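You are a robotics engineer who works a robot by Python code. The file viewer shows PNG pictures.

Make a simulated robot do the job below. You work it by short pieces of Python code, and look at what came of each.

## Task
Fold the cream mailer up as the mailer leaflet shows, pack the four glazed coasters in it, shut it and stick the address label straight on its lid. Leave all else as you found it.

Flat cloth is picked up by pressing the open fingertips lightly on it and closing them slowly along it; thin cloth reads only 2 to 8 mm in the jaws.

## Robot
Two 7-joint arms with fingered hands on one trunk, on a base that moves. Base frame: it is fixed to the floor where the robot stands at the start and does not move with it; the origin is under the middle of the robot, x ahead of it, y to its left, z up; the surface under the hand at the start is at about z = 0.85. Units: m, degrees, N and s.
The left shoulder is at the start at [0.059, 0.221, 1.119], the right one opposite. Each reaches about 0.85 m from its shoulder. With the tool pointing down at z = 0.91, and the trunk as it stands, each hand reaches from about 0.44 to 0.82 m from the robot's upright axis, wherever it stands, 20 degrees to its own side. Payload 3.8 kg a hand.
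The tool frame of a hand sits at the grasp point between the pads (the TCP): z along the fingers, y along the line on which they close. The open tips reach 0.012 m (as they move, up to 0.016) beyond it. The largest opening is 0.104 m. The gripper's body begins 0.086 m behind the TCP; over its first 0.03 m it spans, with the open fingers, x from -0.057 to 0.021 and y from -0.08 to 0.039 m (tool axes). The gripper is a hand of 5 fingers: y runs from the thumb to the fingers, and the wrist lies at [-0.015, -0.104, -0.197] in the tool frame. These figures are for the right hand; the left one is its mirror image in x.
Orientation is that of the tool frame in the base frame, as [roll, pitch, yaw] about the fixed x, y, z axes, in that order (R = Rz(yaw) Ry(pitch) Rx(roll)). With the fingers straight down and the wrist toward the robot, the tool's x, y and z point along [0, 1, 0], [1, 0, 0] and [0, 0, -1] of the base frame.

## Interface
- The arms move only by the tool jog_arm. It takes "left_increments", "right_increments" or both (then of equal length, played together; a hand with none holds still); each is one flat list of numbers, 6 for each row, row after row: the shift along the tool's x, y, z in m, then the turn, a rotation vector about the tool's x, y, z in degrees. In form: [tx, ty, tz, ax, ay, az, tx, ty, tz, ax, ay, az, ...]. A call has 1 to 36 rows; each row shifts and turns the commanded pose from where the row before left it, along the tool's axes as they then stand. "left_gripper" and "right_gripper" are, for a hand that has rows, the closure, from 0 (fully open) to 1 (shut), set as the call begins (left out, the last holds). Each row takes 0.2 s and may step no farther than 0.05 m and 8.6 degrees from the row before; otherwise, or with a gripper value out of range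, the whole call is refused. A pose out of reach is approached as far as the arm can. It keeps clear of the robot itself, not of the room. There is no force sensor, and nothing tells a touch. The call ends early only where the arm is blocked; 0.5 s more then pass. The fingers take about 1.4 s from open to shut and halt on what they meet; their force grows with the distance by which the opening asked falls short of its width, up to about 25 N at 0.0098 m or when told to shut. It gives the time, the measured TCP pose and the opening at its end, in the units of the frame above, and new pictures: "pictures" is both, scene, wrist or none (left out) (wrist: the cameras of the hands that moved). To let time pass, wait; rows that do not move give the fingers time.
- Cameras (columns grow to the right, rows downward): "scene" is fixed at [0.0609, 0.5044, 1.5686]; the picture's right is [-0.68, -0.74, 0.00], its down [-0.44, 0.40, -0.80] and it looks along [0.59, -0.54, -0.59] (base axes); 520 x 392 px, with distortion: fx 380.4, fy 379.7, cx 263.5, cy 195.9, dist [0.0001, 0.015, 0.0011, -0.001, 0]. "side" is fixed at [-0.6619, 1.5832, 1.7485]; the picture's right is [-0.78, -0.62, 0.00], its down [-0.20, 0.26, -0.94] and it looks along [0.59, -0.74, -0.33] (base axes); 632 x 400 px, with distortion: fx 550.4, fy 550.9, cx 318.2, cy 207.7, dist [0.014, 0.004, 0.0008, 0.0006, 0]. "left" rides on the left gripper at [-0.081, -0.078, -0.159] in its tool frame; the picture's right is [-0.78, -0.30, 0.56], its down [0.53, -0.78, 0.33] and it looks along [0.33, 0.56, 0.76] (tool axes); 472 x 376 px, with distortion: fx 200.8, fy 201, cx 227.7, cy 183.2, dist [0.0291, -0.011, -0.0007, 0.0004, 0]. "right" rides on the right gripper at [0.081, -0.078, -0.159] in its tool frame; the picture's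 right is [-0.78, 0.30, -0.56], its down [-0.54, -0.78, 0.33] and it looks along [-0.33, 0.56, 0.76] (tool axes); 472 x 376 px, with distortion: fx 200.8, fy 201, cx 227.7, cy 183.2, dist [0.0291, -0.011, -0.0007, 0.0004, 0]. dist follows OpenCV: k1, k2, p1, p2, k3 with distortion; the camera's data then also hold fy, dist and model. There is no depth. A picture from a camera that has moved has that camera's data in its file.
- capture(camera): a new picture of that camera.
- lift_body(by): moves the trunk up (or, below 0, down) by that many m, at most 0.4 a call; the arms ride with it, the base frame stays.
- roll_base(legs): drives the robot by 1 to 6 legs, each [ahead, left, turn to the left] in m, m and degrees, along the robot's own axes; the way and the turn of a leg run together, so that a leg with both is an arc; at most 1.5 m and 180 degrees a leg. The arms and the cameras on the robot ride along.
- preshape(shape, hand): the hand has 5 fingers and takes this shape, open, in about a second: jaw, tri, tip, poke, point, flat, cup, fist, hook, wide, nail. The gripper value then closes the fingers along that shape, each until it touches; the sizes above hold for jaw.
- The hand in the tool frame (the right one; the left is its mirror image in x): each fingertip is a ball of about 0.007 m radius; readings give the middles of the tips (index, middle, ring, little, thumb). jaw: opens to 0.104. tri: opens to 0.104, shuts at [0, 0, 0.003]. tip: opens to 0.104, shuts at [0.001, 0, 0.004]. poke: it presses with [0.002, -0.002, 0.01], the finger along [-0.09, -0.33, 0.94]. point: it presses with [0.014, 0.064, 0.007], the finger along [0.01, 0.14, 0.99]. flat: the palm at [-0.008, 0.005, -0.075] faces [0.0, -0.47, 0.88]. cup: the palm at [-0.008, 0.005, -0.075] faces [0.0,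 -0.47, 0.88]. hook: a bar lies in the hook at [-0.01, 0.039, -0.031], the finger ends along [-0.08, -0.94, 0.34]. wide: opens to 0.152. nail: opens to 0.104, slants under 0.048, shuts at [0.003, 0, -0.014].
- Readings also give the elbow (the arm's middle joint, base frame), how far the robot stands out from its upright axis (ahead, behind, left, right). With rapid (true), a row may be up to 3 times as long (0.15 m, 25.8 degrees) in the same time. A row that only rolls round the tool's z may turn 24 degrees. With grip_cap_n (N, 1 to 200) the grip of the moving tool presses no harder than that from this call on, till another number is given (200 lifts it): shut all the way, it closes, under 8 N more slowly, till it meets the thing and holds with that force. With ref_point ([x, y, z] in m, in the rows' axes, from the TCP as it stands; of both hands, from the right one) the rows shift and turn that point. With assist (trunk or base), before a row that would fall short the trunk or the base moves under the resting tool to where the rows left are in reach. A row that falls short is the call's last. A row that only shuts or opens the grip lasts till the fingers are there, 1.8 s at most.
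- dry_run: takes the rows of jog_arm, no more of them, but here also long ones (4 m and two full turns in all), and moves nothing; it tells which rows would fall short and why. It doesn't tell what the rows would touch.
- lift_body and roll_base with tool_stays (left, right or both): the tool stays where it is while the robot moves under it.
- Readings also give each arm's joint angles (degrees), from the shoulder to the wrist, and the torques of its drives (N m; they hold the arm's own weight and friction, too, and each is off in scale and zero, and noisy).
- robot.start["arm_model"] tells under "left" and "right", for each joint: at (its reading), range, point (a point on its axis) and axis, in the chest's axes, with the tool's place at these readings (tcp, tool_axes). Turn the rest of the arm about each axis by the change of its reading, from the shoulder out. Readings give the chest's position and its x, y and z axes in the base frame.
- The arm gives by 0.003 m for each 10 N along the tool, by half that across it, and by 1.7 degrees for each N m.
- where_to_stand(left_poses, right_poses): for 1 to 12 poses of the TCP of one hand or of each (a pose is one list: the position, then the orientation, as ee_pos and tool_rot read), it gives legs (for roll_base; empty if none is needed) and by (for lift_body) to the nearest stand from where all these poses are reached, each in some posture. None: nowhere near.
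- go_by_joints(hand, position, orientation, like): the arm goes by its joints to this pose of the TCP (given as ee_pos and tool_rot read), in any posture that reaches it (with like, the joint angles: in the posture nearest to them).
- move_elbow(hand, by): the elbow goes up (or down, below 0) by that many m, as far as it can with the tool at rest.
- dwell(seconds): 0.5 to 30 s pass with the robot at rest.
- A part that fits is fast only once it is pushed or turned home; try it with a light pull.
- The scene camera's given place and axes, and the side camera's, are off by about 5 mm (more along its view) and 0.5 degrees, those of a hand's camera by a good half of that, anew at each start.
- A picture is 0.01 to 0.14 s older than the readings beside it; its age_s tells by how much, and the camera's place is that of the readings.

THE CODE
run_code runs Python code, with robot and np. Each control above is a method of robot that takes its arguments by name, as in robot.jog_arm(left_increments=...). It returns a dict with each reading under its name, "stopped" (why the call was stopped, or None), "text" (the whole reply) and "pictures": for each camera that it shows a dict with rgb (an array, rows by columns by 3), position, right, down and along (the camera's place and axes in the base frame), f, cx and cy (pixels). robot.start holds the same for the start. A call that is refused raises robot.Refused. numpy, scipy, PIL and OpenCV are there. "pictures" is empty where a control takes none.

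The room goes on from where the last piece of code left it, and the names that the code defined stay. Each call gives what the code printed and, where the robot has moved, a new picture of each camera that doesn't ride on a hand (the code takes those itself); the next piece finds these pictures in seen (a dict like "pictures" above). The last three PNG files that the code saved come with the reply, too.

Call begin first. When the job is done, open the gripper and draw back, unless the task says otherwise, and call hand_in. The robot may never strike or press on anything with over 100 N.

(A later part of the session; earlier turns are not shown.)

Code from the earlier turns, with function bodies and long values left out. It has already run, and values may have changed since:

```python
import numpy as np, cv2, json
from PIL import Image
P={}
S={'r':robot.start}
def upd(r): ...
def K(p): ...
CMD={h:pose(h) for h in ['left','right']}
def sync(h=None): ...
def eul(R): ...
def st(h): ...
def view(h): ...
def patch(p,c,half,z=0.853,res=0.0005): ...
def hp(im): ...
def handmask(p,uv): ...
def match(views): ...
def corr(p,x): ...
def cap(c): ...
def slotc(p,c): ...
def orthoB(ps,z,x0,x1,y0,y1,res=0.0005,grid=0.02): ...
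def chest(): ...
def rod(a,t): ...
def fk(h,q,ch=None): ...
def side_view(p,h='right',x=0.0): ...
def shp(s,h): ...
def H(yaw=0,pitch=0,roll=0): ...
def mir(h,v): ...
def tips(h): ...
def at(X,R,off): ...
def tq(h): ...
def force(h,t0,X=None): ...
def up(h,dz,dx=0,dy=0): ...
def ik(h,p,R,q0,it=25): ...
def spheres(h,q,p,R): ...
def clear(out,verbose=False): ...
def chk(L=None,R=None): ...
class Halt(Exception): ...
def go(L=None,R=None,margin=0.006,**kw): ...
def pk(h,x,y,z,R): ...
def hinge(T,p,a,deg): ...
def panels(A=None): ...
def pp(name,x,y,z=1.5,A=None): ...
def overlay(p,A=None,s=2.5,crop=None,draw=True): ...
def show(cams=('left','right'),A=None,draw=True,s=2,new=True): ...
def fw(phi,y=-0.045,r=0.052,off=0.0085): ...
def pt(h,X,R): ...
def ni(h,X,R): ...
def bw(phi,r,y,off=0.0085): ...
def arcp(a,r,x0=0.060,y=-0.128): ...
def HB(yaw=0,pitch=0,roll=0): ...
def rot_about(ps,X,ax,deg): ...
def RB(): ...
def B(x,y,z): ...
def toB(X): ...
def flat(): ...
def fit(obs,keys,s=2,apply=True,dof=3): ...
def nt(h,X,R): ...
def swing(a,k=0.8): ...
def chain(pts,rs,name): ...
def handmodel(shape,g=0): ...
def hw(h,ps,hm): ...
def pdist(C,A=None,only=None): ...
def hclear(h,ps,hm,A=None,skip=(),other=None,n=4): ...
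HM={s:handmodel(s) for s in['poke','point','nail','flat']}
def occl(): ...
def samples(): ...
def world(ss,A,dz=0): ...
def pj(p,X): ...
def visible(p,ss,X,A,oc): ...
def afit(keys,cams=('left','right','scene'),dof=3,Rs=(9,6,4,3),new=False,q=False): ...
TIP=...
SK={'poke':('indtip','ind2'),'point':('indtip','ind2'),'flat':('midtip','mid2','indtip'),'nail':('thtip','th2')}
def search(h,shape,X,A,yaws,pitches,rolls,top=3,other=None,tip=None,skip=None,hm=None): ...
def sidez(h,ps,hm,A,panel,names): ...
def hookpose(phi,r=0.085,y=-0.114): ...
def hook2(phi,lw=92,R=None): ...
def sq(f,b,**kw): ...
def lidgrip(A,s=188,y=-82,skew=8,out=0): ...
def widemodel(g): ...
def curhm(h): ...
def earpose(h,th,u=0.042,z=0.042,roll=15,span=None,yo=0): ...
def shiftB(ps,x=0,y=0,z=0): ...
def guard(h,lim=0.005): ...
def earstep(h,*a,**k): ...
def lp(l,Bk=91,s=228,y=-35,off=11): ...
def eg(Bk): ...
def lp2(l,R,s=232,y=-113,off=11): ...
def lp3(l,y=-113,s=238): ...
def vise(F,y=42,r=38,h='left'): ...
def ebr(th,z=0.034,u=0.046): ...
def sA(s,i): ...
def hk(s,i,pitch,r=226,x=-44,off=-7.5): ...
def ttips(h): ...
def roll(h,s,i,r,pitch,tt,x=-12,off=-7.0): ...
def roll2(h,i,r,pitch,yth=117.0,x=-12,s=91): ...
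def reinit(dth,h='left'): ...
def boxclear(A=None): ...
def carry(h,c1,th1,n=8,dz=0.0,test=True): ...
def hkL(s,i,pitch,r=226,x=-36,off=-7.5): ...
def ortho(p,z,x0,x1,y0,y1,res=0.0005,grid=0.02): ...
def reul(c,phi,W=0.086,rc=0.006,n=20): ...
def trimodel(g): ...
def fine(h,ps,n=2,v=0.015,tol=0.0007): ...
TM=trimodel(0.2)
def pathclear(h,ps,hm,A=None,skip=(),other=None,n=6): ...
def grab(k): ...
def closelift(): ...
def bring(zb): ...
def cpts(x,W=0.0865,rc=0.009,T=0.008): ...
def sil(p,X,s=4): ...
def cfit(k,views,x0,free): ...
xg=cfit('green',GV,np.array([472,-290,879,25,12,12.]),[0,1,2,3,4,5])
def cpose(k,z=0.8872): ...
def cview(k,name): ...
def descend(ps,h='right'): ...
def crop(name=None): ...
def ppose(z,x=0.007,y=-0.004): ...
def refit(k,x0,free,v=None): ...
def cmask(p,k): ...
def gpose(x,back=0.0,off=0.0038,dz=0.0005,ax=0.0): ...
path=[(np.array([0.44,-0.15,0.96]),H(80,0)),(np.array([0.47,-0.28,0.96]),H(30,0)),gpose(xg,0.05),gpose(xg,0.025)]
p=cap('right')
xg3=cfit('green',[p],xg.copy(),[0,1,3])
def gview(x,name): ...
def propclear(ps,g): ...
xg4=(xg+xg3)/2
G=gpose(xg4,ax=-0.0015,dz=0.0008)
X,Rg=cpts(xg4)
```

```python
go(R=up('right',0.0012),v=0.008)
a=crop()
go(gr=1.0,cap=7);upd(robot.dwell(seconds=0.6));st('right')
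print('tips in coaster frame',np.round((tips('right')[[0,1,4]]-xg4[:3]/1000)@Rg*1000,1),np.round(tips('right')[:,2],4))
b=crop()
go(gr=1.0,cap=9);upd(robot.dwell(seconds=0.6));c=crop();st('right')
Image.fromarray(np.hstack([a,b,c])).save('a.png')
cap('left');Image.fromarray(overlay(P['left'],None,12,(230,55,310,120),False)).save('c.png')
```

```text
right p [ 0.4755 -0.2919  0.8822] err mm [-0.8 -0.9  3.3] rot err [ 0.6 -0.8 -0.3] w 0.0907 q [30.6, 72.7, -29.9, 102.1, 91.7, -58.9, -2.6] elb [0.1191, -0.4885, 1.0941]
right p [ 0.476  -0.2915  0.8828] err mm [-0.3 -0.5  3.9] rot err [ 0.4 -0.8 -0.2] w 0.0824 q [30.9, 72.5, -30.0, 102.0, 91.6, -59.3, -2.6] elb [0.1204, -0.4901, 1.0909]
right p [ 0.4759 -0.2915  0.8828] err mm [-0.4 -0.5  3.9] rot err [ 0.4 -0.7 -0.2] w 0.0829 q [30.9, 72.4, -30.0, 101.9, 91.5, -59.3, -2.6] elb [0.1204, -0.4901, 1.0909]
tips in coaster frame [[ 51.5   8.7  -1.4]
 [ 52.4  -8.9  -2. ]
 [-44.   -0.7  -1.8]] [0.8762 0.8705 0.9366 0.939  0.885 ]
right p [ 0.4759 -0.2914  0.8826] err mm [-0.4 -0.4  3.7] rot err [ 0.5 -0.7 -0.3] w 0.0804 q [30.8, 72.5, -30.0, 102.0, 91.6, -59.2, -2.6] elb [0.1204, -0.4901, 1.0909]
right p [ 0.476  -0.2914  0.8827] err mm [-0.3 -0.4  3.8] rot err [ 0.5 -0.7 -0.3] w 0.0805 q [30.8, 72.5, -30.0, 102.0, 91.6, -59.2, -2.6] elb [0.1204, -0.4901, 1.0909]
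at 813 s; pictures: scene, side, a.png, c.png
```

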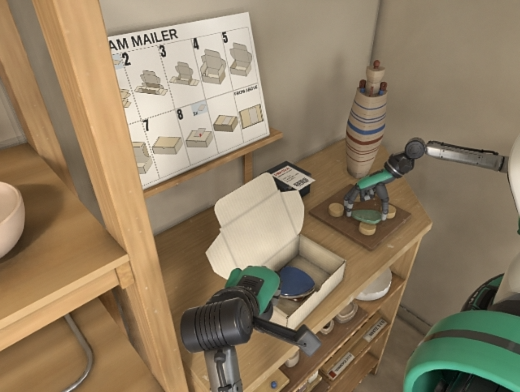

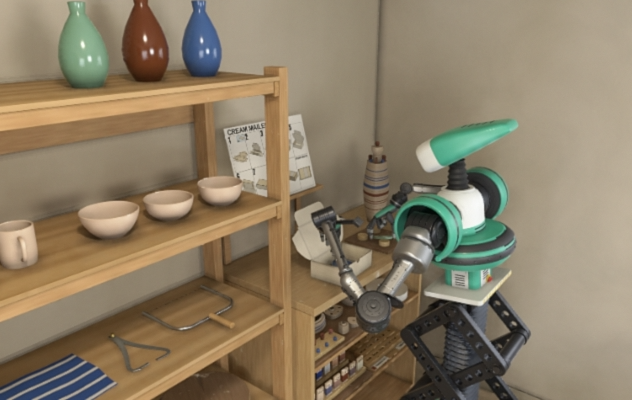

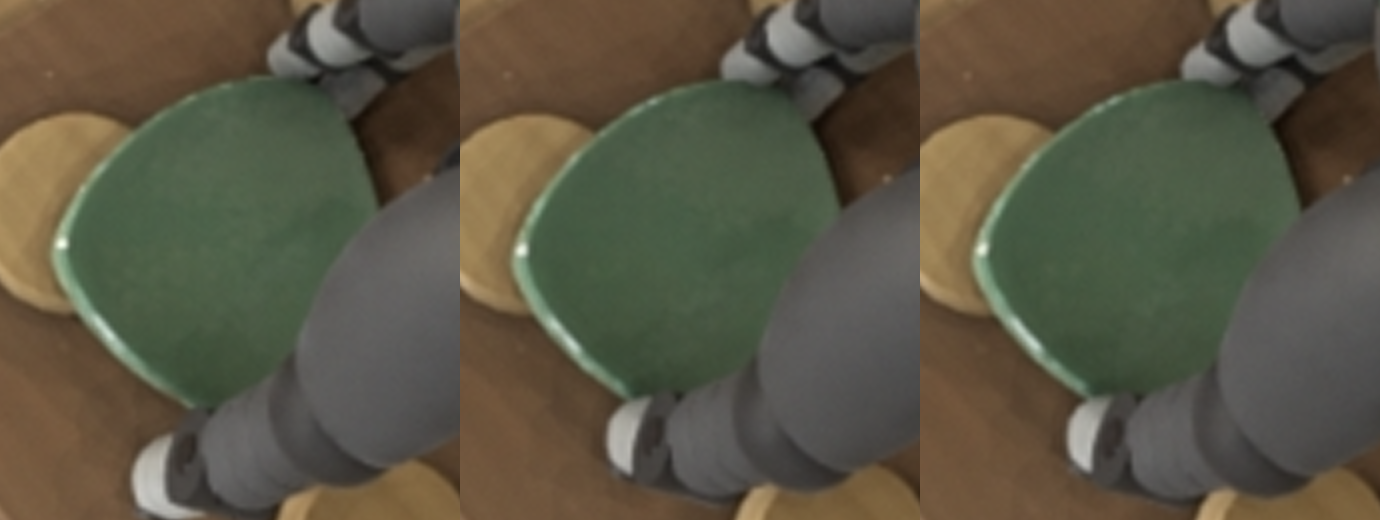

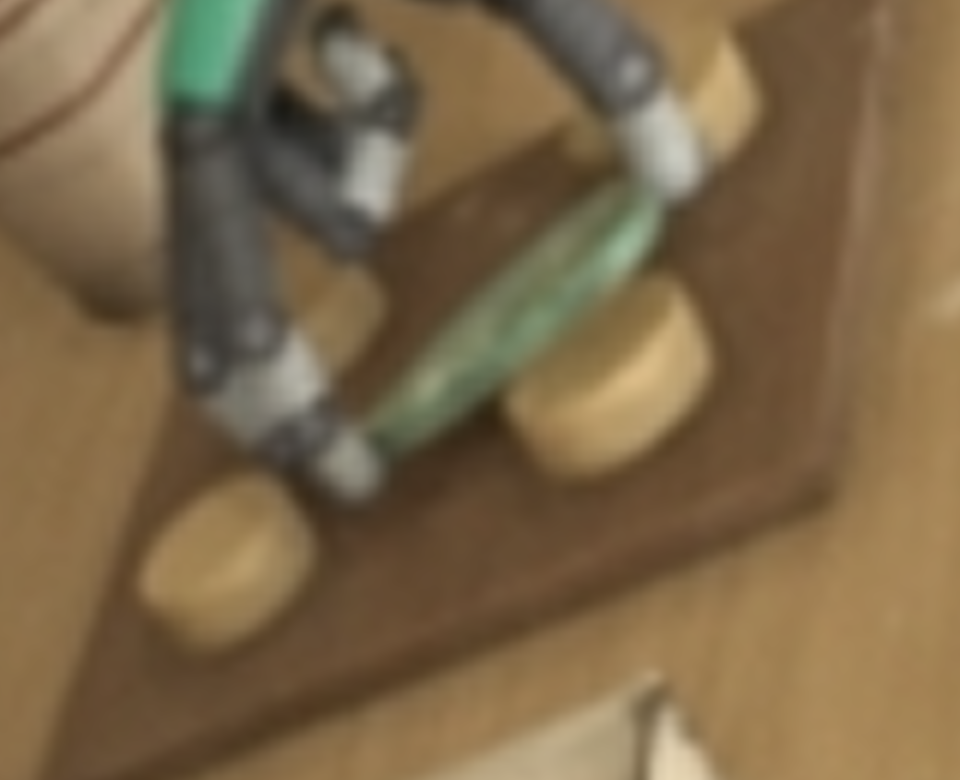

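```python
go(R=up('right',0.008),v=0.008);d=crop();upd(robot.dwell(seconds=2));e=crop();st('right');print(np.round(ttips('right')*1000,1))
Image.fromarray(np.hstack([c,d,e])).save('a.png')
cap('left');Image.fromarray(overlay(P['left'],None,12,(230,55,310,120),False)).save('c.png')
```

```text
right p [ 0.4752 -0.2904  0.886 ] err mm [-1.1  0.6 -0.9] rot err [ 0.2  0.1 -0. ] w 0.0809 q [33.2, 73.2, -32.1, 102.2, 92.4, -59.9, -2.0] elb [0.1212, -0.4933, 1.0952]
right p [ 0.4754 -0.2907  0.8865] err mm [-0.9  0.3 -0.4] rot err [ 0.2  0.1 -0. ] w 0.0809 q [33.3, 73.1, -32.1, 102.1, 92.4, -60.1, -2.0] elb [0.1212, -0.4933, 1.0952]
[[  9.2  49.1   4. ]
 [ -9.4  50.1   4.6]
 [-25.2  -4.6 -65.8]
 [-37.4  -6.1 -70.9]
 [ -0.1 -46.4   3. ]]
at 815 s; pictures: scene, side, a.png, c.png
```

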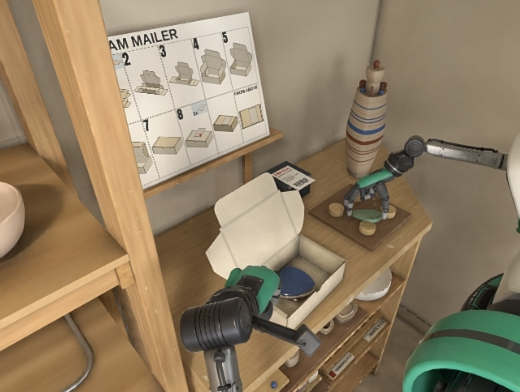

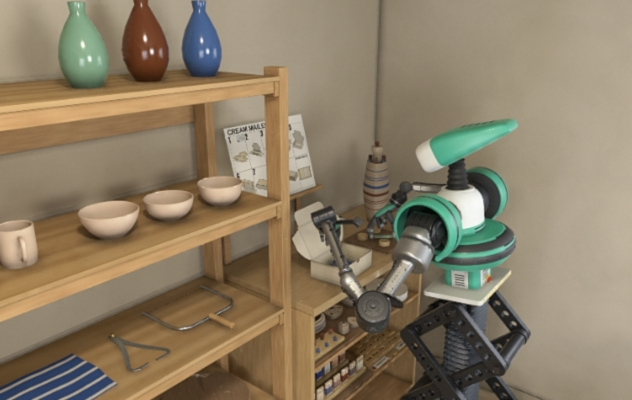

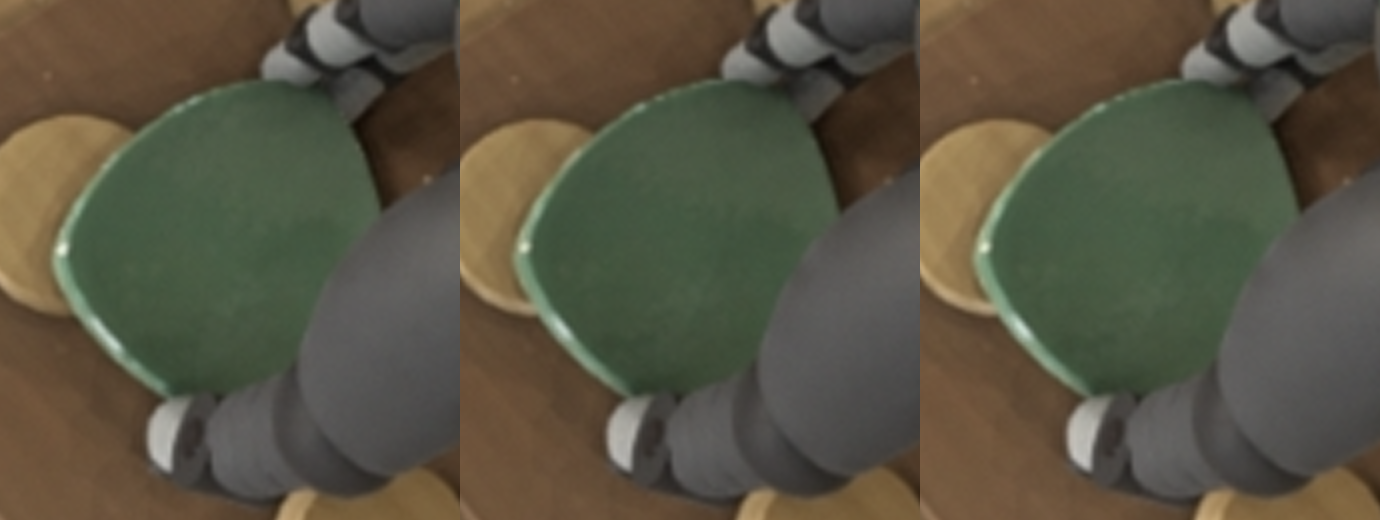

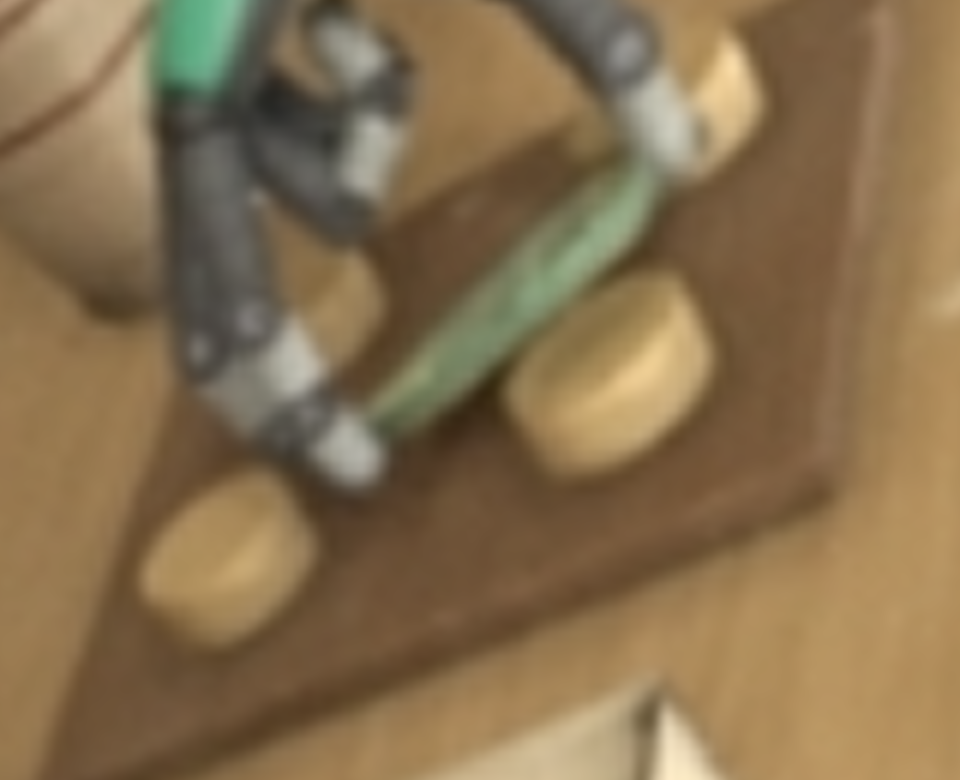

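```python
p,R=CMD['right']
go(R=[(p+np.array([0,0,0.010]),R),(np.array([0.468,-0.285,0.906]),H(26,0))],v=0.012,w=3);d=crop();upd(robot.dwell(seconds=1.5));f=crop();st('right')
Image.fromarray(np.hstack([e,d,f])).save('a.png')
cap('left');Image.fromarray(overlay(P['left'],None,12,(230,45,310,110),False)).save('c.png')
```

```text
right p [ 0.4668 -0.2853  0.9054] err mm [-1.2 -0.3 -0.6] rot err [ 0.2  0.3 -0.2] w 0.0813 q [29.2, 84.0, -32.3, 119.3, 73.6, -48.3, 12.0] elb [0.0965, -0.5068, 1.1399]
right p [ 0.4666 -0.2851  0.9055] err mm [-1.4 -0.1 -0.5] rot err [ 0.2  0.4 -0.1] w 0.0817 q [29.2, 83.9, -32.2, 119.3, 73.7, -48.3, 12.0] elb [0.0965, -0.5068, 1.1399]
at 819 s; pictures: scene, side, a.png, c.png
```

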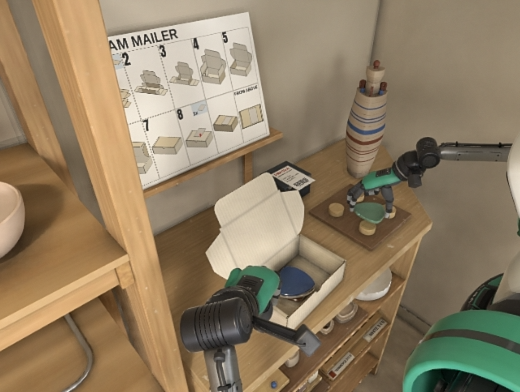

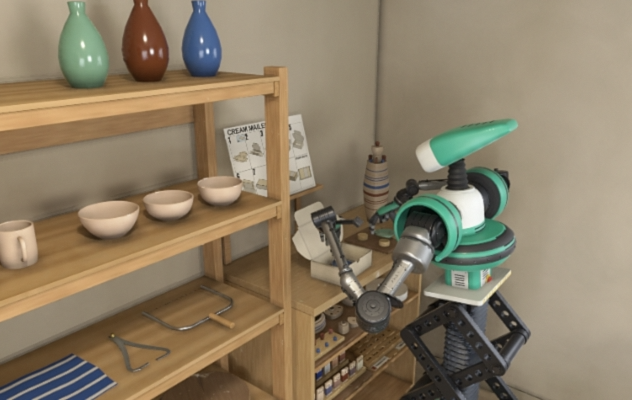

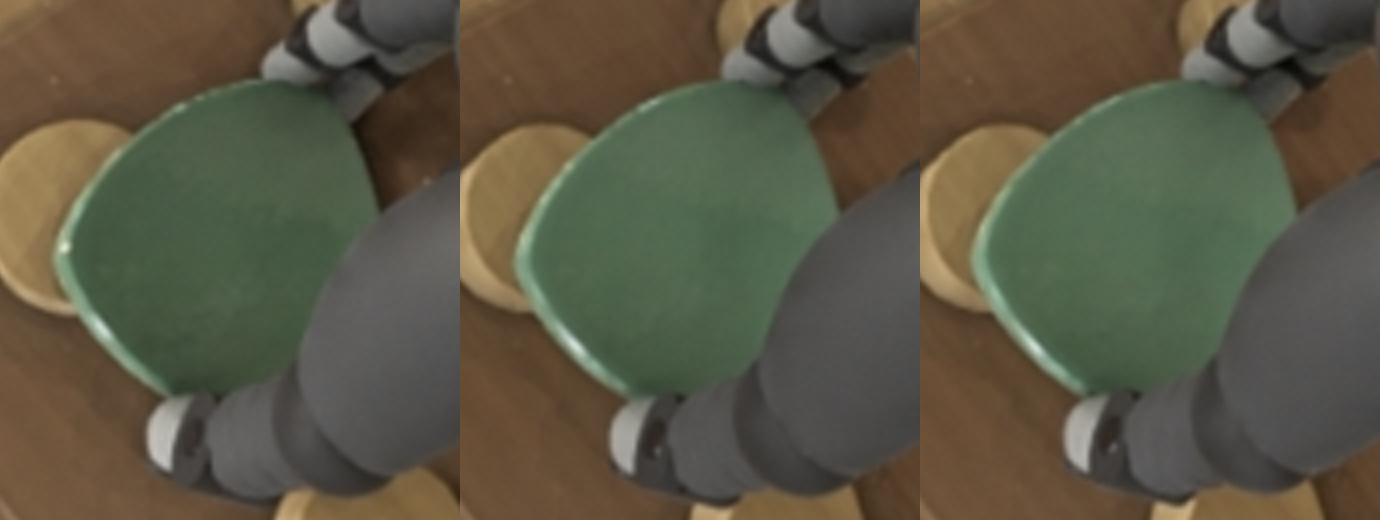

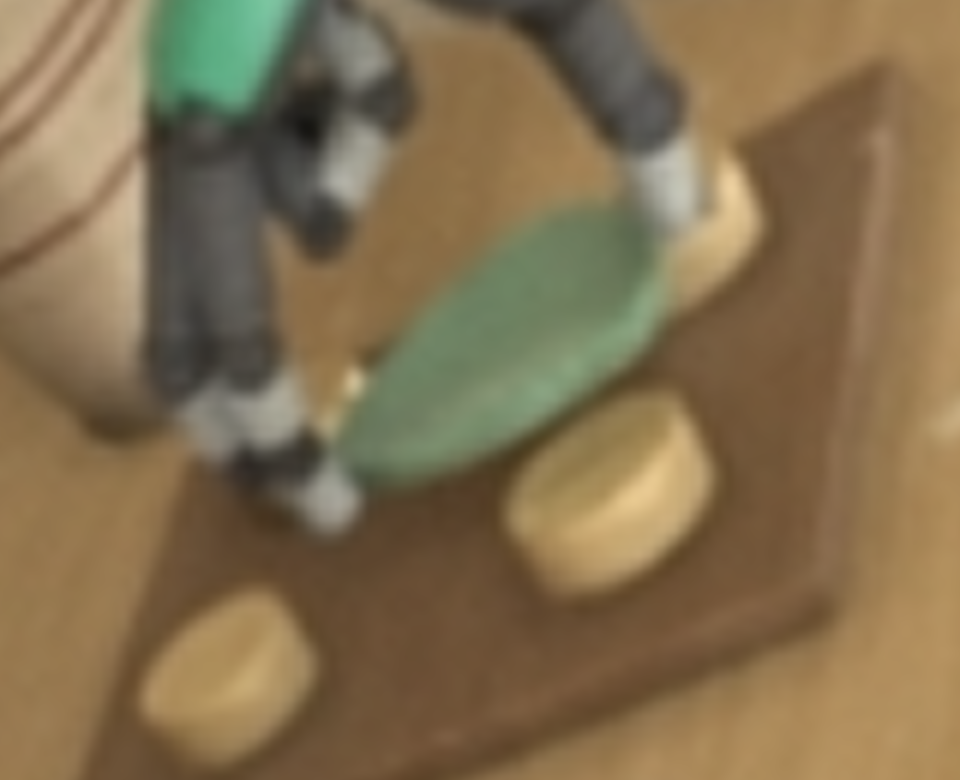

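```python
path=[(np.array([0.45,-0.22,0.92]),H(60,0)),(np.array([0.44,-0.15,0.95]),H(85,0)),ppose(0.10)]
print(pathclear('right',path,TM),chk(R=path))
go(R=path,v=0.03,w=6)
a=crop()
go(R=ppose(0.052,x=0.005,y=-0.005),v=0.025);b=crop()
if not 0.077<S['r']['right_width']<0.088: raise Halt('grip')
go(R=ppose(0.0380,x=0.004,y=-0.005),v=0.008);c=crop()
Image.fromarray(np.hstack([a,b,c])).save('a.png')
cap('left');Image.fromarray(overlay(P['left'],None,8,(215,110,315,220),False)).save('c.png')
```

```text
{} {'right': array([ 64.,  24., -53.,  95.,  82., -82., -34.])}
[(5.1, 'coasters', 'indtip'), (26.2, 'iR', 'indtip'), (26.3, 'sR', 'indtip'), (46.0, 'lid', 'lit1')] {'right shelf': (0.267, 20, 'palm'), 'right ledge': (0.158, 20, 'wrist'), 'right leaflet': (0.175, 20, 'wrist'), 'right beam': (0.253, 20, 'wrist'), 'right wall': (0.28, 20, 'wrist'), 'right table': (0.117, 20, 'elbow'), 'right disp': (0.137, 0, 'palm'), 'right vase': (0.138, 0, 'palm'), 'right coasters': (0.075, 0, 'palm'), 'arms': (0.174, 20, 'palm-palm')}
right p [0.455  0.0385 0.9509] err mm [-0.7 -0.6  0.9] rot err [ 0.2  0.  -0.1] w 0.0824 q [63.5, 24.5, -52.5, 95.3, 81.9, -81.6, -34.6] elb [0.287, -0.3097, 1.0372]
right p [0.4539 0.0364 0.9025] err mm [ 0.1 -1.6  0.5] rot err [ 0.2  0.1 -0.1] w 0.0823 q [58.8, 25.3, -54.3, 94.4, 79.2, -77.5, -37.9] elb [0.2752, -0.3153, 1.0198]
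right p [0.4538 0.039  0.8896] err mm [1.  1.1 1.6] rot err [ 0.2  0.1 -0.1] w 0.0823 q [57.5, 25.3, -54.9, 93.8, 78.5, -76.2, -39.0] elb [0.2736, -0.3139, 1.0161]
at 825 s; pictures: scene, side, a.png, c.png
```

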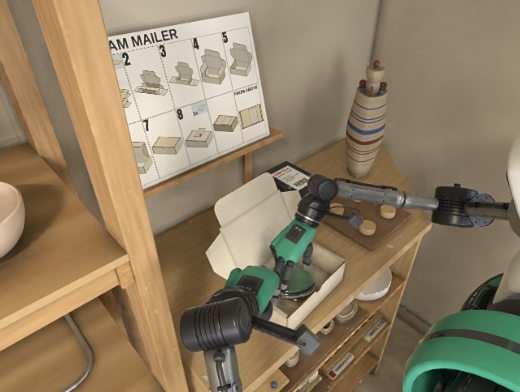

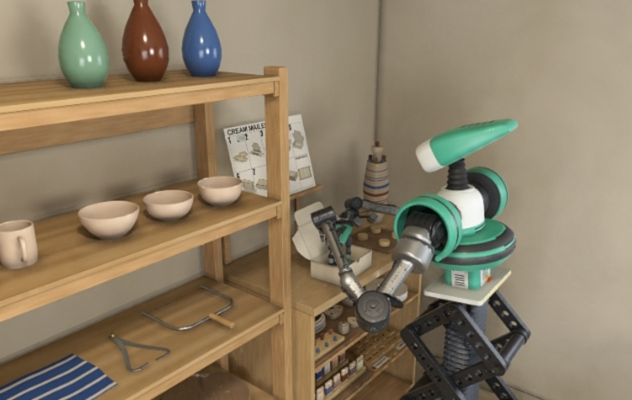

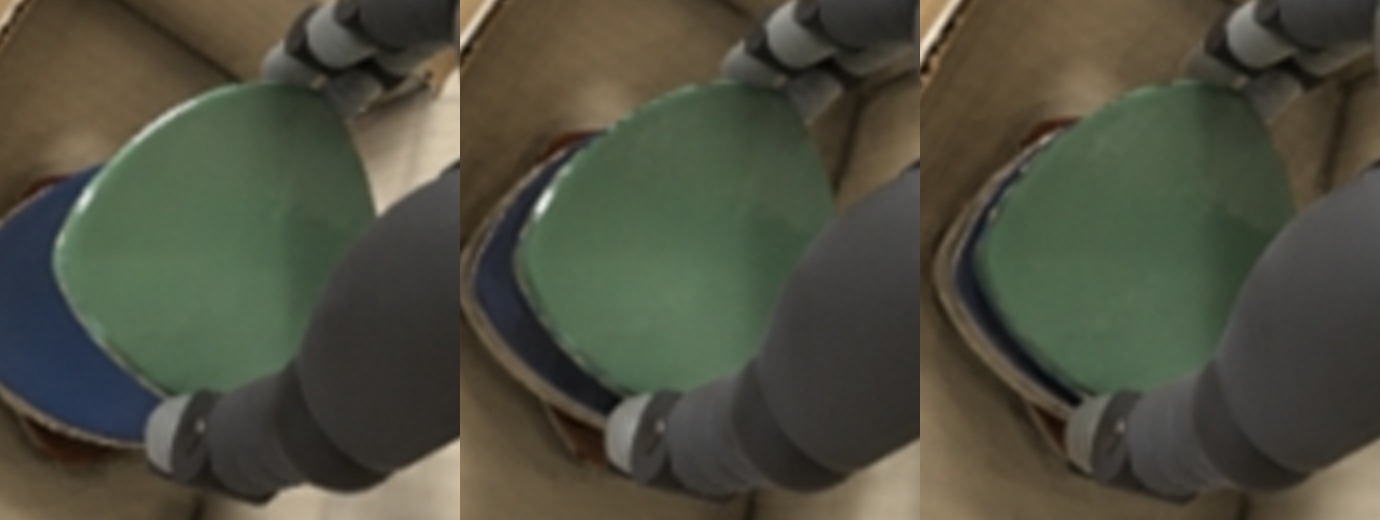

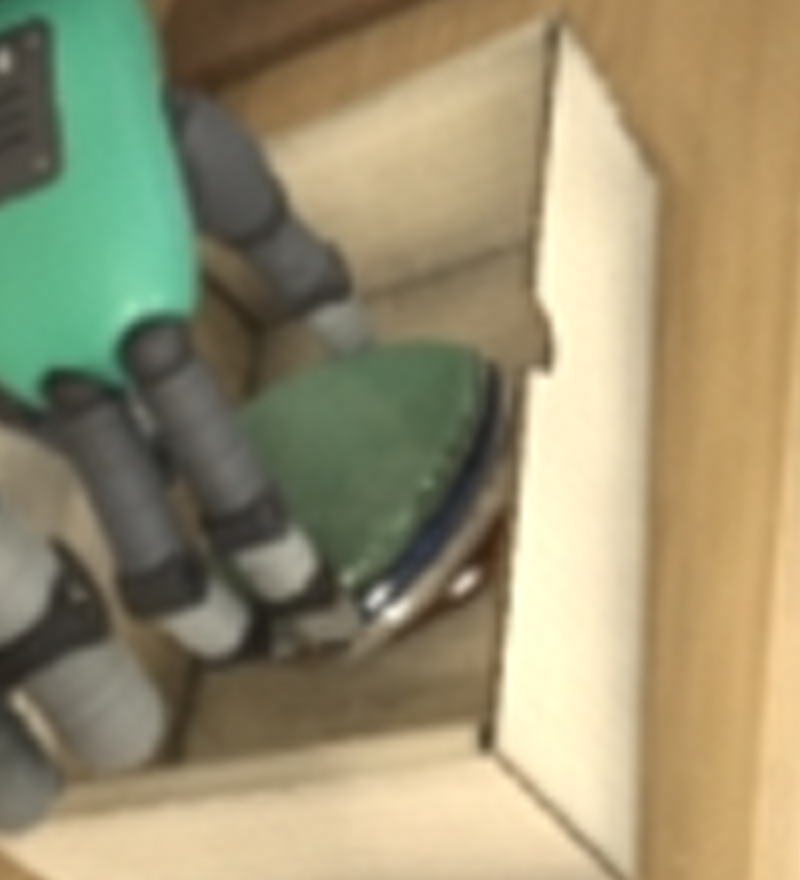

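```python
go(R=up('right',-0.0012),v=0.008)
go(gr=0.0,cap=10);upd(robot.dwell(seconds=0.5))
go(R=ppose(0.11),v=0.03)
p=cap('right');Image.fromarray(cv2.resize(p['rgb'],None,fx=4,fy=4,interpolation=cv2.INTER_CUBIC)[400:1400,100:1100]).save('a.png')
xs=cfit('green',[p],np.array([454,34,887,94,0,0.]),[0,1,3]);print(toB(xs[:3]/1000))
go(R=(np.array([0.40,-0.16,1.0]),H(50,10)),v=0.05,w=8)
afit(['F','Bk','lid','dL','dR','tuck'],('left','right','scene'),new=True)
show(('right','scene'),new=False)
```

```text
right p [0.4548 0.0378 0.8873] err mm [ 2.  -0.1  0.5] rot err [ 0.2  0.  -0.1] w 0.0814 q [57.4, 25.2, -54.9, 93.8, 78.4, -76.1, -39.0] elb [0.2707, -0.3096, 1.0159]
right p [0.4547 0.038  0.8876] err mm [1.9 0.1 0.8] rot err [ 0.2  0.  -0.1] w 0.1033 q [57.4, 25.2, -54.9, 93.8, 78.4, -76.1, -39.0] elb [0.2718, -0.3148, 1.0131]
right p [0.4544 0.0411 0.9618] err mm [-1.3  2.   1.8] rot err [ 0.2  0.  -0.1] w 0.1034 q [63.9, 23.9, -51.5, 95.5, 81.8, -82.9, -33.8] elb [0.2892, -0.3069, 1.0417]
green [452.4  32.6 887.   95.7   0.    0. ] med 0.640673
[ 0.0032 -0.0065  0.037 ]
right p [ 0.4004 -0.1615  1.0015] err mm [ 0.4 -1.5  1.5] rot err [0.2 0.1 0.3] w 0.1034 q [26.7, 86.4, -18.7, 136.8, 88.9, -46.4, 0.0] elb [0.0894, -0.5105, 1.1576]
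c [0.4476 0.039  0.85  ] th 4.2  {'F': 87.2, 'Bk': 87.7, 'lid': -28.2, 'dL': -0.2, 'dR': 6.6, 'tuck': 1.5} n [110, 132, 112] med 0.25
at 831 s; pictures: scene, side, a.png, v0_right.png, v1_scene.png
```

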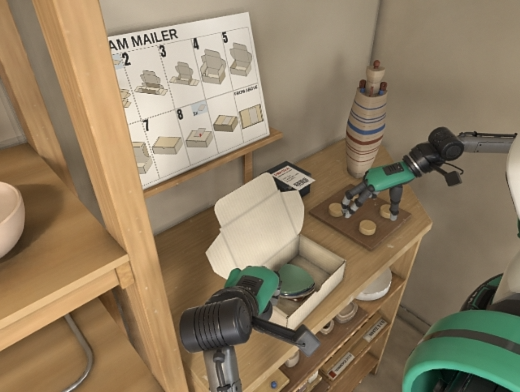

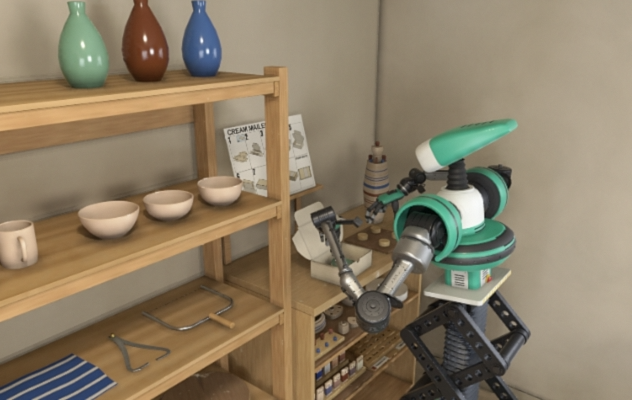

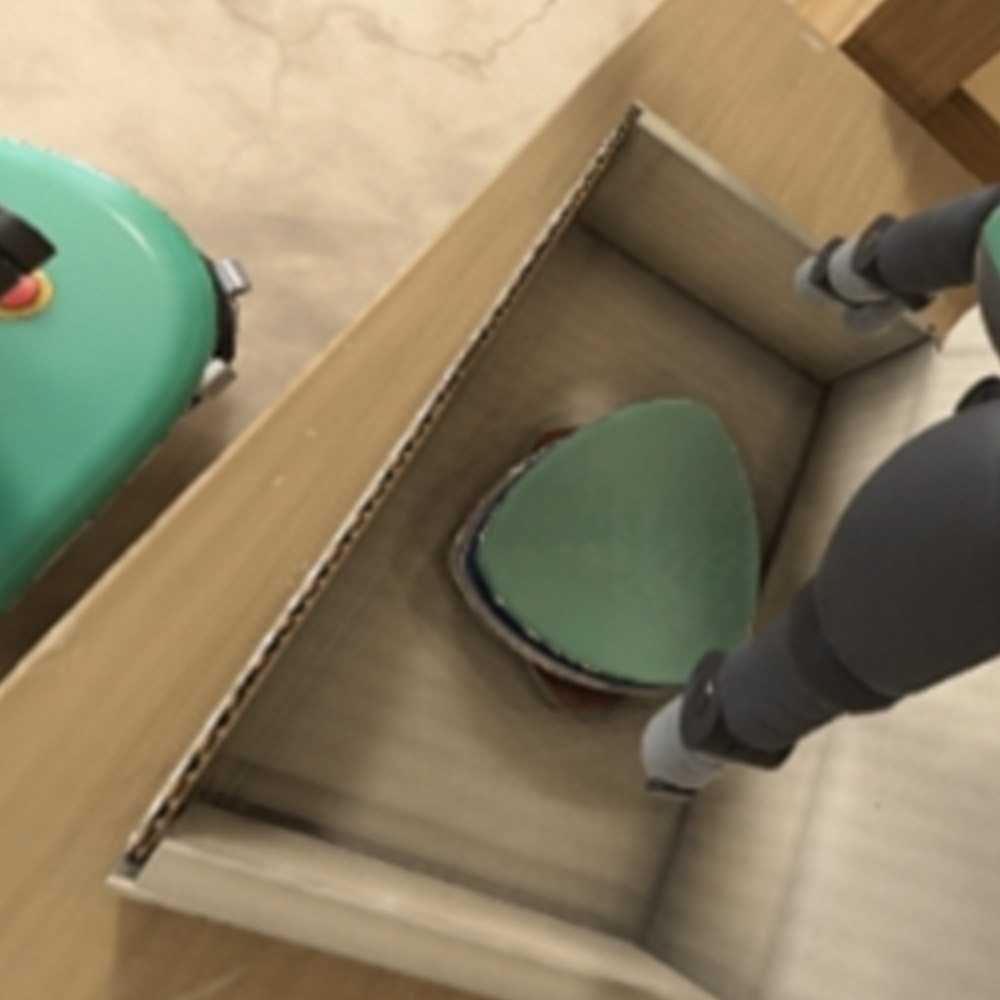

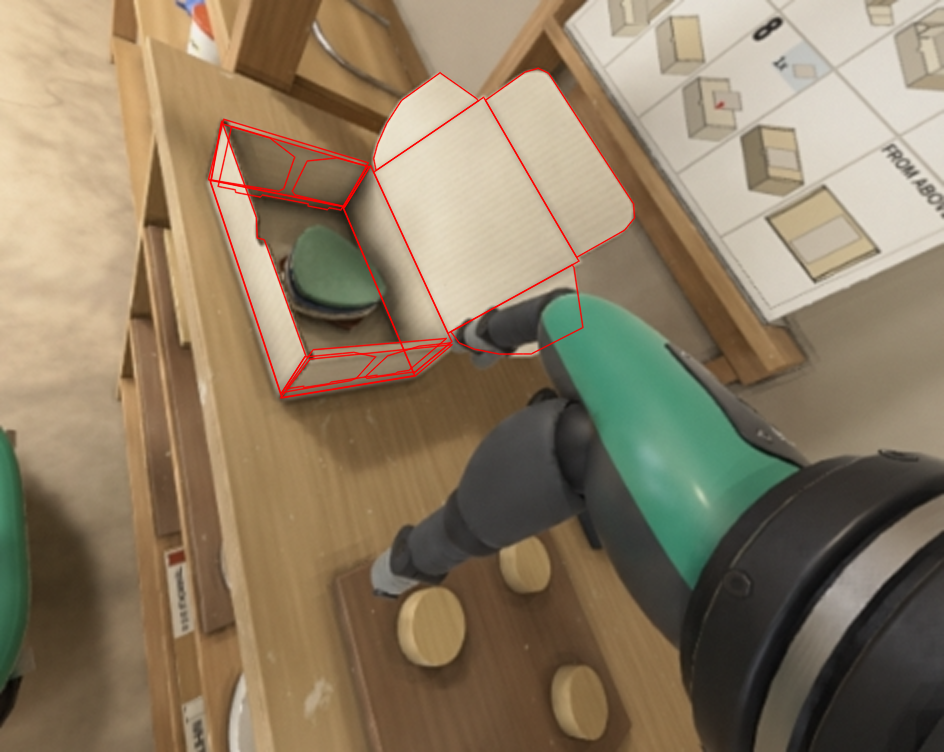

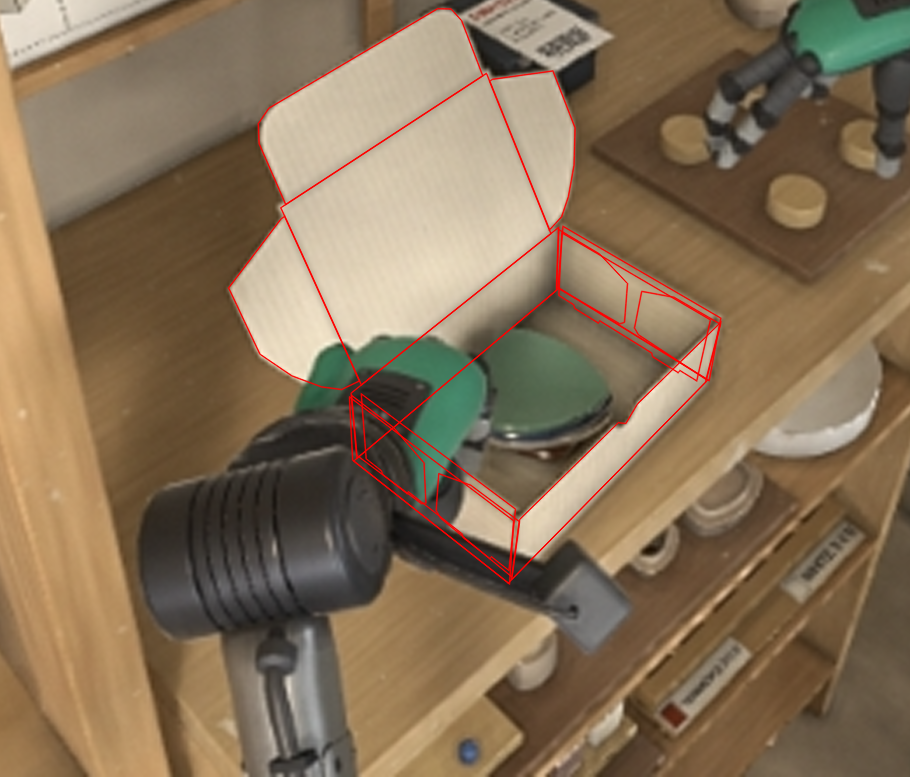

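```python
print(TIP,SK)
import itertools,time
def lp(xl,y,n,A):  # lid point, n>0 outside
    return pp('lid',128+xl,y,1.5-n,A)
def dtip(sd,a,lid,xl=78,d=43,off=-7):
    A={'lid':lid,'d'+sd:a};s=1 if sd=='L' else -1
    return pp('d'+sd,128+xl,s*(96+d),off,A),A
def psearch(h,shape,pts,cands,skip,top=5,other=None,nik=40):
    res=[];tip=mir(h,TIP[shape])
    for c in cands:
        R=HB(*c);m=(1e9,)
        for X,A in pts:
            cl=hclear(h,at(X,R,tip),HM[shape],A,skip,other,1)[0]
            if cl[0]<m[0]:m=cl
            if m[0]<0:break
        res.append((m[0],c,m))
    res.sort(key=lambda t:-t[0]);k=0
    for m0,c,m in res[:nik]:
        ok=True;qs=[]
        for X,A in (pts[0],pts[-1]):
            q,e=ik(h,*at(X,HB(*c),tip),S['r'][h+'_joint angles'],60);ok&=e<0.002;qs.append(np.round(q).astype(int).tolist())
        if ok:
            print(shape,c,m,qs);k+=1
            if k>=top:break
t=time.time()
pts=[dtip('R',6,-28),dtip('R',10,3),dtip('R',50,3),dtip('R',98,3)]
for sh in('point','poke'):
    psearch('right',sh,pts,list(itertools.product((45,60,75,90,105),(15,30,45,60),(-20,0,20,40))),('indtip',))
print(time.time()-t)
```

```text
{'poke': array([0.002 , 0.002 , 0.0035]), 'point': array([0.014 , 0.0637, 0.0016]), 'flat': array([-0.011,  0.105, -0.018]), 'nail': array([ 0.0003, -0.029 , -0.0146])} {'poke': ('indtip', 'ind2'), 'point': ('indtip', 'ind2'), 'flat': ('midtip', 'mid2', 'indtip'), 'nail': ('thtip', 'th2')}
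point (90, 45, 40) (0.7, 'dR', 'ind2') [[73, 17, -37, 11, 121, -106, -67], [42, 38, -31, 74, 130, -84, -46]]
point (90, 45, 20) (0.1, 'dR', 'ind2') [[68, 21, -34, 23, 120, -101, -81], [42, 38, -30, 76, 128, -82, -64]]
point (75, 15, 40) (-0.1, 'dR', 'ind2') [[77, 23, -47, 27, 112, -103, -52], [57, 42, -43, 77, 119, -89, -31]]
point (90, 30, 20) (-0.5, 'dR', 'ind2') [[77, 19, -39, 18, 109, -104, -80], [51, 38, -33, 76, 118, -89, -56]]
point (75, 30, 40) (-0.7, 'dR', 'ind2') [[59, 31, -33, 49, 117, -92, -46], [41, 44, -30, 86, 122, -77, -34]]
poke (90, 60, 40) (0.1, 'dR', 'ind2') [[57, 23, -28, 41, 131, -88, -54], [36, 34, -26, 82, 135, -71, -45]]
poke (75, 45, 40) (-0.6, 'dR', 'ind1') [[52, 29, -28, 59, 122, -77, -42], [35, 40, -26, 92, 124, -63, -33]]
poke (45, 15, 40) (-0.7, 'dR', 'ind2') [[57, 39, -39, 76, 106, -67, -13], [41, 45, -29, 104, 98, -63, 3]]
poke (60, 30, 40) (-0.7, 'dR', 'ind1') [[51, 33, -29, 71, 111, -71, -28], [37, 44, -27, 100, 110, -60, -16]]
poke (75, 60, 40) (-1.2, 'dR', 'ind1') [[41, 31, -22, 68, 131, -66, -48], [24, 40, -22, 97, 134, -51, -44]]
1.288466453552246
at 831 s; pictures: none, as the robot has not moved
```

```python
def psearch(h,shape,pts,cands,top=4,other=None,nik=60,lim=-1.5):
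    res=[];tip=mir(h,TIP[shape])
    for c in cands:
        R=HB(*c);m=(1e9,)
        for X,A in pts:
            ps=at(X,R,tip)
            if hclear(h,ps,HM[shape],A,('indtip',),other,1)[0][0]<lim: m=(-99,);break
            cl=hclear(h,ps,HM[shape],A,('indtip','ind2'),other,1)[0]
            if cl[0]<m[0]:m=cl
        if m[0]>-50:res.append((m[0],c,m))
    res.sort(key=lambda t:-t[0]);k=0
    for m0,c,m in res[:nik]:
        ok=True;qs=[]
        for X,A in (pts[0],pts[-1]):
            q,e=ik(h,*at(X,HB(*c),tip),S['r'][h+'_joint angles'],60);ok&=e<0.002 and 25<q[3]<138;qs.append(np.round(q).astype(int).tolist())
            cs=spheres(h,q) if False else None
        if ok:
            print(h,shape,c,m,qs);k+=1
            if k>=top:break
for h,sd,sg in(('right','R',1),('left','L',-1)):
    pts=[dtip(sd,6,3),dtip(sd,50,3),dtip(sd,98,3)]
    for sh in('point','poke'):
        psearch(h,sh,pts,[(sg*y,p,sg*r) for y,p,r in itertools.product((0,15,30,45,60,75,90),(-15,0,15,30,45,60),(0,20,40,55))])
for h,sg in(('left',1),('right',-1)):
    A=dict(lid=3,dL=70,dR=70);pts=[(lp(98,sg*20,-8.5,A),A),(lp(98,sg*20,-8.5,A),dict(A,dL=0,dR=98) if sg>0 else dict(A,dL=98))]
    psearch(h,'point',pts,[(-sg*y,p,-sg*r) for y,p,r in itertools.product((0,15,30,45),(30,45,60,75),(0,20,40))])
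```

```text
right point (75, 15, 55) (10.8, 'dR', 'ind1') [[70, 29, -46, 40, 121, -106, -35], [58, 38, -44, 68, 125, -95, -25]]
right point (60, 0, 55) (10.2, 'dR', 'ind1') [[73, 35, -56, 49, 125, -101, -27], [59, 40, -44, 73, 120, -94, -15]]
right point (45, -15, 55) (10.1, 'dR', 'ind1') [[74, 36, -56, 52, 121, -101, -17], [67, 44, -55, 75, 124, -91, -7]]
right point (75, 0, 40) (10.1, 'dR', 'ind1') [[82, 26, -59, 37, 114, -108, -46], [73, 36, -57, 66, 118, -99, -32]]
right poke (75, 60, 55) (11.0, 'dR', 'ind1') [[33, 38, -22, 82, 134, -59, -31], [23, 41, -22, 97, 133, -49, -29]]
right poke (60, 45, 55) (9.7, 'dR', 'ind1') [[33, 42, -23, 89, 124, -54, -20], [24, 45, -23, 103, 122, -45, -16]]
right poke (45, 45, 55) (8.0, 'dR', 'ind1') [[22, 49, -21, 104, 118, -32, -11], [16, 53, -23, 116, 112, -22, -3]]
right poke (60, 60, 55) (8.0, 'dR', 'ind1') [[20, 42, -18, 98, 132, -37, -29], [12, 45, -19, 111, 129, -28, -27]]
left point (-90, -15, -20) (1.8, 'dL', 'ind1') [[93, 32, -76, 50, 109, -107, -60], [84, 37, -63, 72, 104, -106, -45]]
left point (-90, -15, 0) (0.3, 'dL', 'ind1') [[76, 43, -50, 81, 89, -100, -53], [67, 40, -40, 96, 84, -104, -43]]
left point (-75, -15, 0) (-1.0, 'dL', 'ind1') [[67, 43, -38, 90, 81, -101, -37], [63, 44, -38, 103, 82, -101, -26]]
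left poke (-15, 30, -55) (5.3, 'dL', 'ind1') [[4, 29, 5, 122, 61, -44, 33], [-4, 23, 3, 133, 50, -46, 37]]
left poke (-30, 45, -55) (4.7, 'dL', 'ind1') [[2, 24, 7, 119, 75, -39, 13], [-7, 20, 5, 130, 65, -38, 18]]
left poke (-45, 60, -55) (4.6, 'dL', 'ind1') [[2, 18, 9, 113, 91, -41, -8], [-7, 14, 7, 124, 84, -38, -5]]
left poke (0, 15, -55) (3.9, 'dL', 'th2') [[7, 33, 2, 124, 53, -52, 48], [0, 28, 1, 135, 43, -54, 53]]
left point (0, 60, 0) (20.3, 'lid', 'ind1') [[-23, -21, -23, 126, -87, -8, 57], [-23, -21, -23, 126, -87, -8, 57]]
left point (0, 60, -20) (20.3, 'lid', 'ind1') [[-20, -15, -26, 123, -97, -18, 89], [-20, -15, -26, 123, -97, -18, 89]]
left point (0, 60, -40) (20.3, 'lid', 'ind1') [[-15, -10, -31, 120, -94, -29, 109], [-15, -10, -31, 120, -94, -29, 109]]
left point (0, 45, 0) (19.3, 'lid', 'ind1') [[-8, 0, -33, 134, -50, -49, 34], [-8, 0, -33, 134, -50, -49, 34]]
right point (0, 60, 0) (20.3, 'lid', 'ind1') [[-3, 7, -40, 122, -77, -39, 67], [-3, 7, -40, 122, -77, -39, 67]]
right point (0, 60, 20) (20.3, 'lid', 'ind1') [[-14, -10, -33, 119, -91, -26, 87], [-14, -10, -33, 119, -91, -26, 87]]
right point (0, 60, 40) (20.3, 'lid', 'ind1') [[-15, -14, -34, 116, -97, -27, 109], [-15, -14, -34, 116, -97, -27, 109]]
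right point (0, 45, 0) (19.3, 'lid', 'ind1') [[22, 23, -56, 130, -43, -73, 59], [22, 23, -56, 130, -43, -73, 59]]
at 831 s; pictures: none, as the robot has not moved
```

```python
upd(robot.roll_base(legs=[[-0.05,0.02,0]],tool_stays='both'));sync('left');sync('right')
upd(robot.move_elbow(hand='right',by=-0.12))
shp('poke','right');shp('point','left')
st('left');st('right')
def pkp(h,X,c,shape='poke'): return at(X,HB(*c),mir(h,TIP[shape]))
A3=dict(lid=3)
for c in[(-30,50,0),(-30,45,-20),(-20,50,-10)]:
    Hd=pkp('left',lp(100,20,-8.5,A3),c,'point');print(c,hclear('left',Hd,HM['point'],dict(lid=3,dR=98),('indtip','ind2'),None,3),np.round(ik('left',*Hd,S['r']['left_joint angles'],60)[0]))
Hd=pkp('left',lp(100,20,-8.5,A3),(-30,50,0),'point');OLp=('left',Hd,HM['point'])
cR=(60,42,55)
for a,l,d,off in[(6,-28,75,-14),(6,-28,43,-14),(6,-28,43,-7),(10,-12,43,-7),(15,3,43,-7),(35,3,43,-7),(60,3,43,-7),(80,3,43,-7),(98,3,43,-7)]:
    X,A=dtip('R',a,l,d=d,off=off);ps=pkp('right',X,cR);print(a,l,np.round(ps[0],3),hclear('right',ps,HM['poke'],A,('indtip',),OLp,3),np.round(ik('right',*ps,S['r']['right_joint angles'],60)[0]))
```

```text
left p [0.3523 0.2213 1.0305] err mm [1.3 2.2 0.8] rot err [ 0.1  0.  -0. ] w 0.0 q [21.5, 56.2, 1.2, 125.8, 93.5, -75.6, -23.9] elb [0.0373, 0.4835, 1.0253]
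right p [ 0.4003 -0.1621  1.0003] err mm [ 0.3 -0.1 -0.9] rot err [0. 0. 0.] w 0.0003 q [23.2, 43.6, 0.0, 125.3, 71.2, -83.9, -13.0] elb [0.0917, -0.3999, 0.9821]
(-30, 50, 0) [(16.2, 'lid', 'ind1'), (22.8, 'dL', 'lit1'), (25.2, 'tuck', 'ind1')] [  6.  16. -17. 123.  22. -30.  -5.]
(-30, 45, -20) [(14.7, 'lid', 'ind1'), (23.4, 'tuck', 'ind1'), (24.6, 'dL', 'lit1')] [  7.  17. -16. 124.  27. -36.  13.]
(-20, 50, -10) [(17.8, 'lid', 'ind1'), (26.6, 'tuck', 'ind1'), (36.9, 'dL', 'lit1')] [ -0.   3. -18. 125.   1. -31.  10.]
6 -28 [ 0.575 -0.129  0.976] [(21.2, 'dR', 'ind2'), (34.4, 'disp', 'lit1'), (48.6, 'vase', 'flange')] [ 55.  19.  -2.  45.  98. -83. -30.]
6 -28 [ 0.575 -0.097  0.974] [(8.1, 'dR', 'ind2'), (38.9, 'disp', 'palm'), (41.3, 'lid', 'ind2')] [ 53.  16.  -3.  48.  96. -80. -28.]
6 -28 [ 0.569 -0.096  0.978] [(1.1, 'dR', 'ind2'), (39.5, 'lid', 'ind2'), (43.9, 'disp', 'palm')] [ 51.  17.  -3.  52.  97. -80. -26.]
10 -12 [ 0.547 -0.098  0.988] [(2.8, 'dR', 'ind2'), (39.6, 'lid', 'ind2'), (59.2, 'tuck', 'ind2')] [ 45.  18.  -2.  63.  97. -79. -20.]
15 3 [ 0.523 -0.1    0.99 ] [(4.3, 'dR', 'ind2'), (39.4, 'lid', 'ind2'), (60.2, 'tuck', 'ind2')] [ 40.  20.  -1.  72.  97. -79. -17.]
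35 3 [ 0.508 -0.097  0.99 ] [(4.8, 'dR', 'ind2'), (37.4, 'lid', 'ind2'), (57.6, 'tuck', 'ind2')] [ 36.  20.  -0.  77.  98. -78. -15.]
60 3 [ 0.492 -0.087  0.99 ] [(4.4, 'dR', 'ind2'), (34.0, 'lid', 'ind2'), (52.3, 'tuck', 'ind1')] [ 33.  20.   0.  83.  97. -77. -13.]
80 3 [ 0.483 -0.075  0.99 ] [(3.4, 'dR', 'ind2'), (29.6, 'lid', 'mid1'), (44.8, 'tuck', 'ind1')] [ 31.  19.  -0.  86.  96. -76. -12.]
98 3 [ 0.479 -0.062  0.99 ] [(2.1, 'dR', 'ind2'), (16.6, 'lid', 'mid1'), (36.2, 'tuck', 'mid1')] [ 30.  18.  -1.  88.  95. -74. -11.]
at 838 s; pictures: scene, side
```

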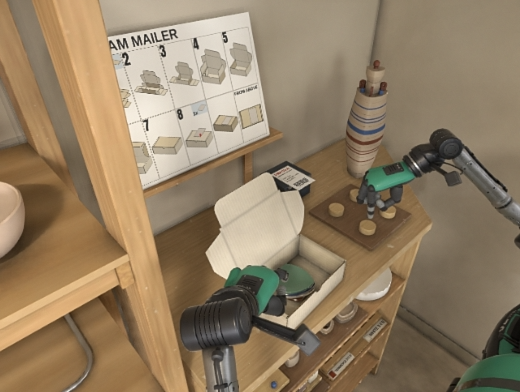

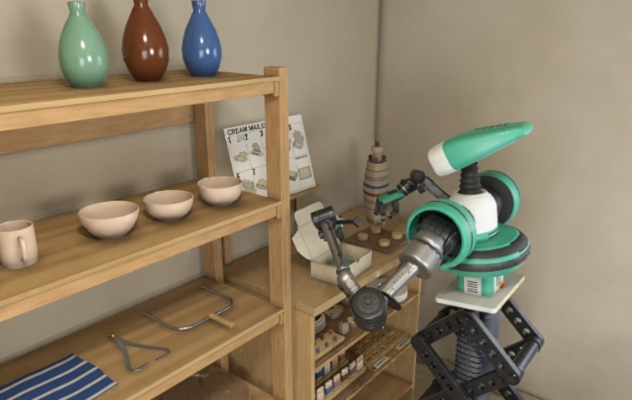

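```python
pL=[(Hd[0]+np.array([-0.04,0.03,0.02]),Hd[1]),Hd]
print(pathclear('left',pL,HM['point']))
go(L=pL,v=0.05,w=8)
def dR(a,l,d=43,off=-7,xl=78): return pkp('right',dtip('R',a,l,d=d,off=off,xl=xl)[0],cR)
pR=[(np.array([0.48,-0.16,1.0]),HB(*cR)),dR(6,-28,80,-14),dR(6,-28,43,-14)]
print(pathclear('right',pR,HM['poke']),chk(R=pR))
go(R=pR,v=0.04,w=7)
show(('left','right','scene'))
```

```text
[(50.6, 'lid', 'indtip'), (63.7, 'iL', 'ring2'), (75.9, 'sL', 'mid2'), (76.6, 'shelf', 'palm')]
left p [0.4741 0.095  0.9651] err mm [ 1.3  0.8 -0.5] rot err [ 0.1  0.2 -0. ] w 0.0 q [5.3, 14.8, -15.6, 122.9, 24.6, -30.2, -8.0] elb [-0.0042, 0.3073, 0.8913]
{'right disp': (0.036, 18, 'palm')} {'right': array([ 53.,  16.,  -3.,  48.,  96., -80., -28.])}
[(7.2, 'dR', 'indtip'), (34.4, 'disp', 'lit1'), (38.3, 'lid', 'indtip'), (71.8, 'coasters', 'lit2')] {'right shelf': (0.483, 18, 'palm'), 'right ledge': (0.092, 17, 'palm'), 'right leaflet': (0.118, 18, 'palm'), 'right beam': (0.152, 18, 'palm'), 'right wall': (0.171, 18, 'palm'), 'right table': (0.091, 18, 'wrist'), 'right disp': (0.036, 18, 'palm'), 'right vase': (0.041, 16, 'wrist'), 'right coasters': (0.048, 18, 'wrist'), 'arms': (0.248, 0, 'palm-palm')}
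right p [ 0.5754 -0.0978  0.9728] err mm [ 0.2 -1.1 -1.6] rot err [ 0.1  0.1 -0.1] w 0.0003 q [53.3, 16.0, -2.7, 48.0, 95.6, -80.4, -27.8] elb [0.2233, -0.2736, 1.0058]
at 843 s; pictures: scene, side, v0_left.png, v1_right.png, v2_scene.png
```

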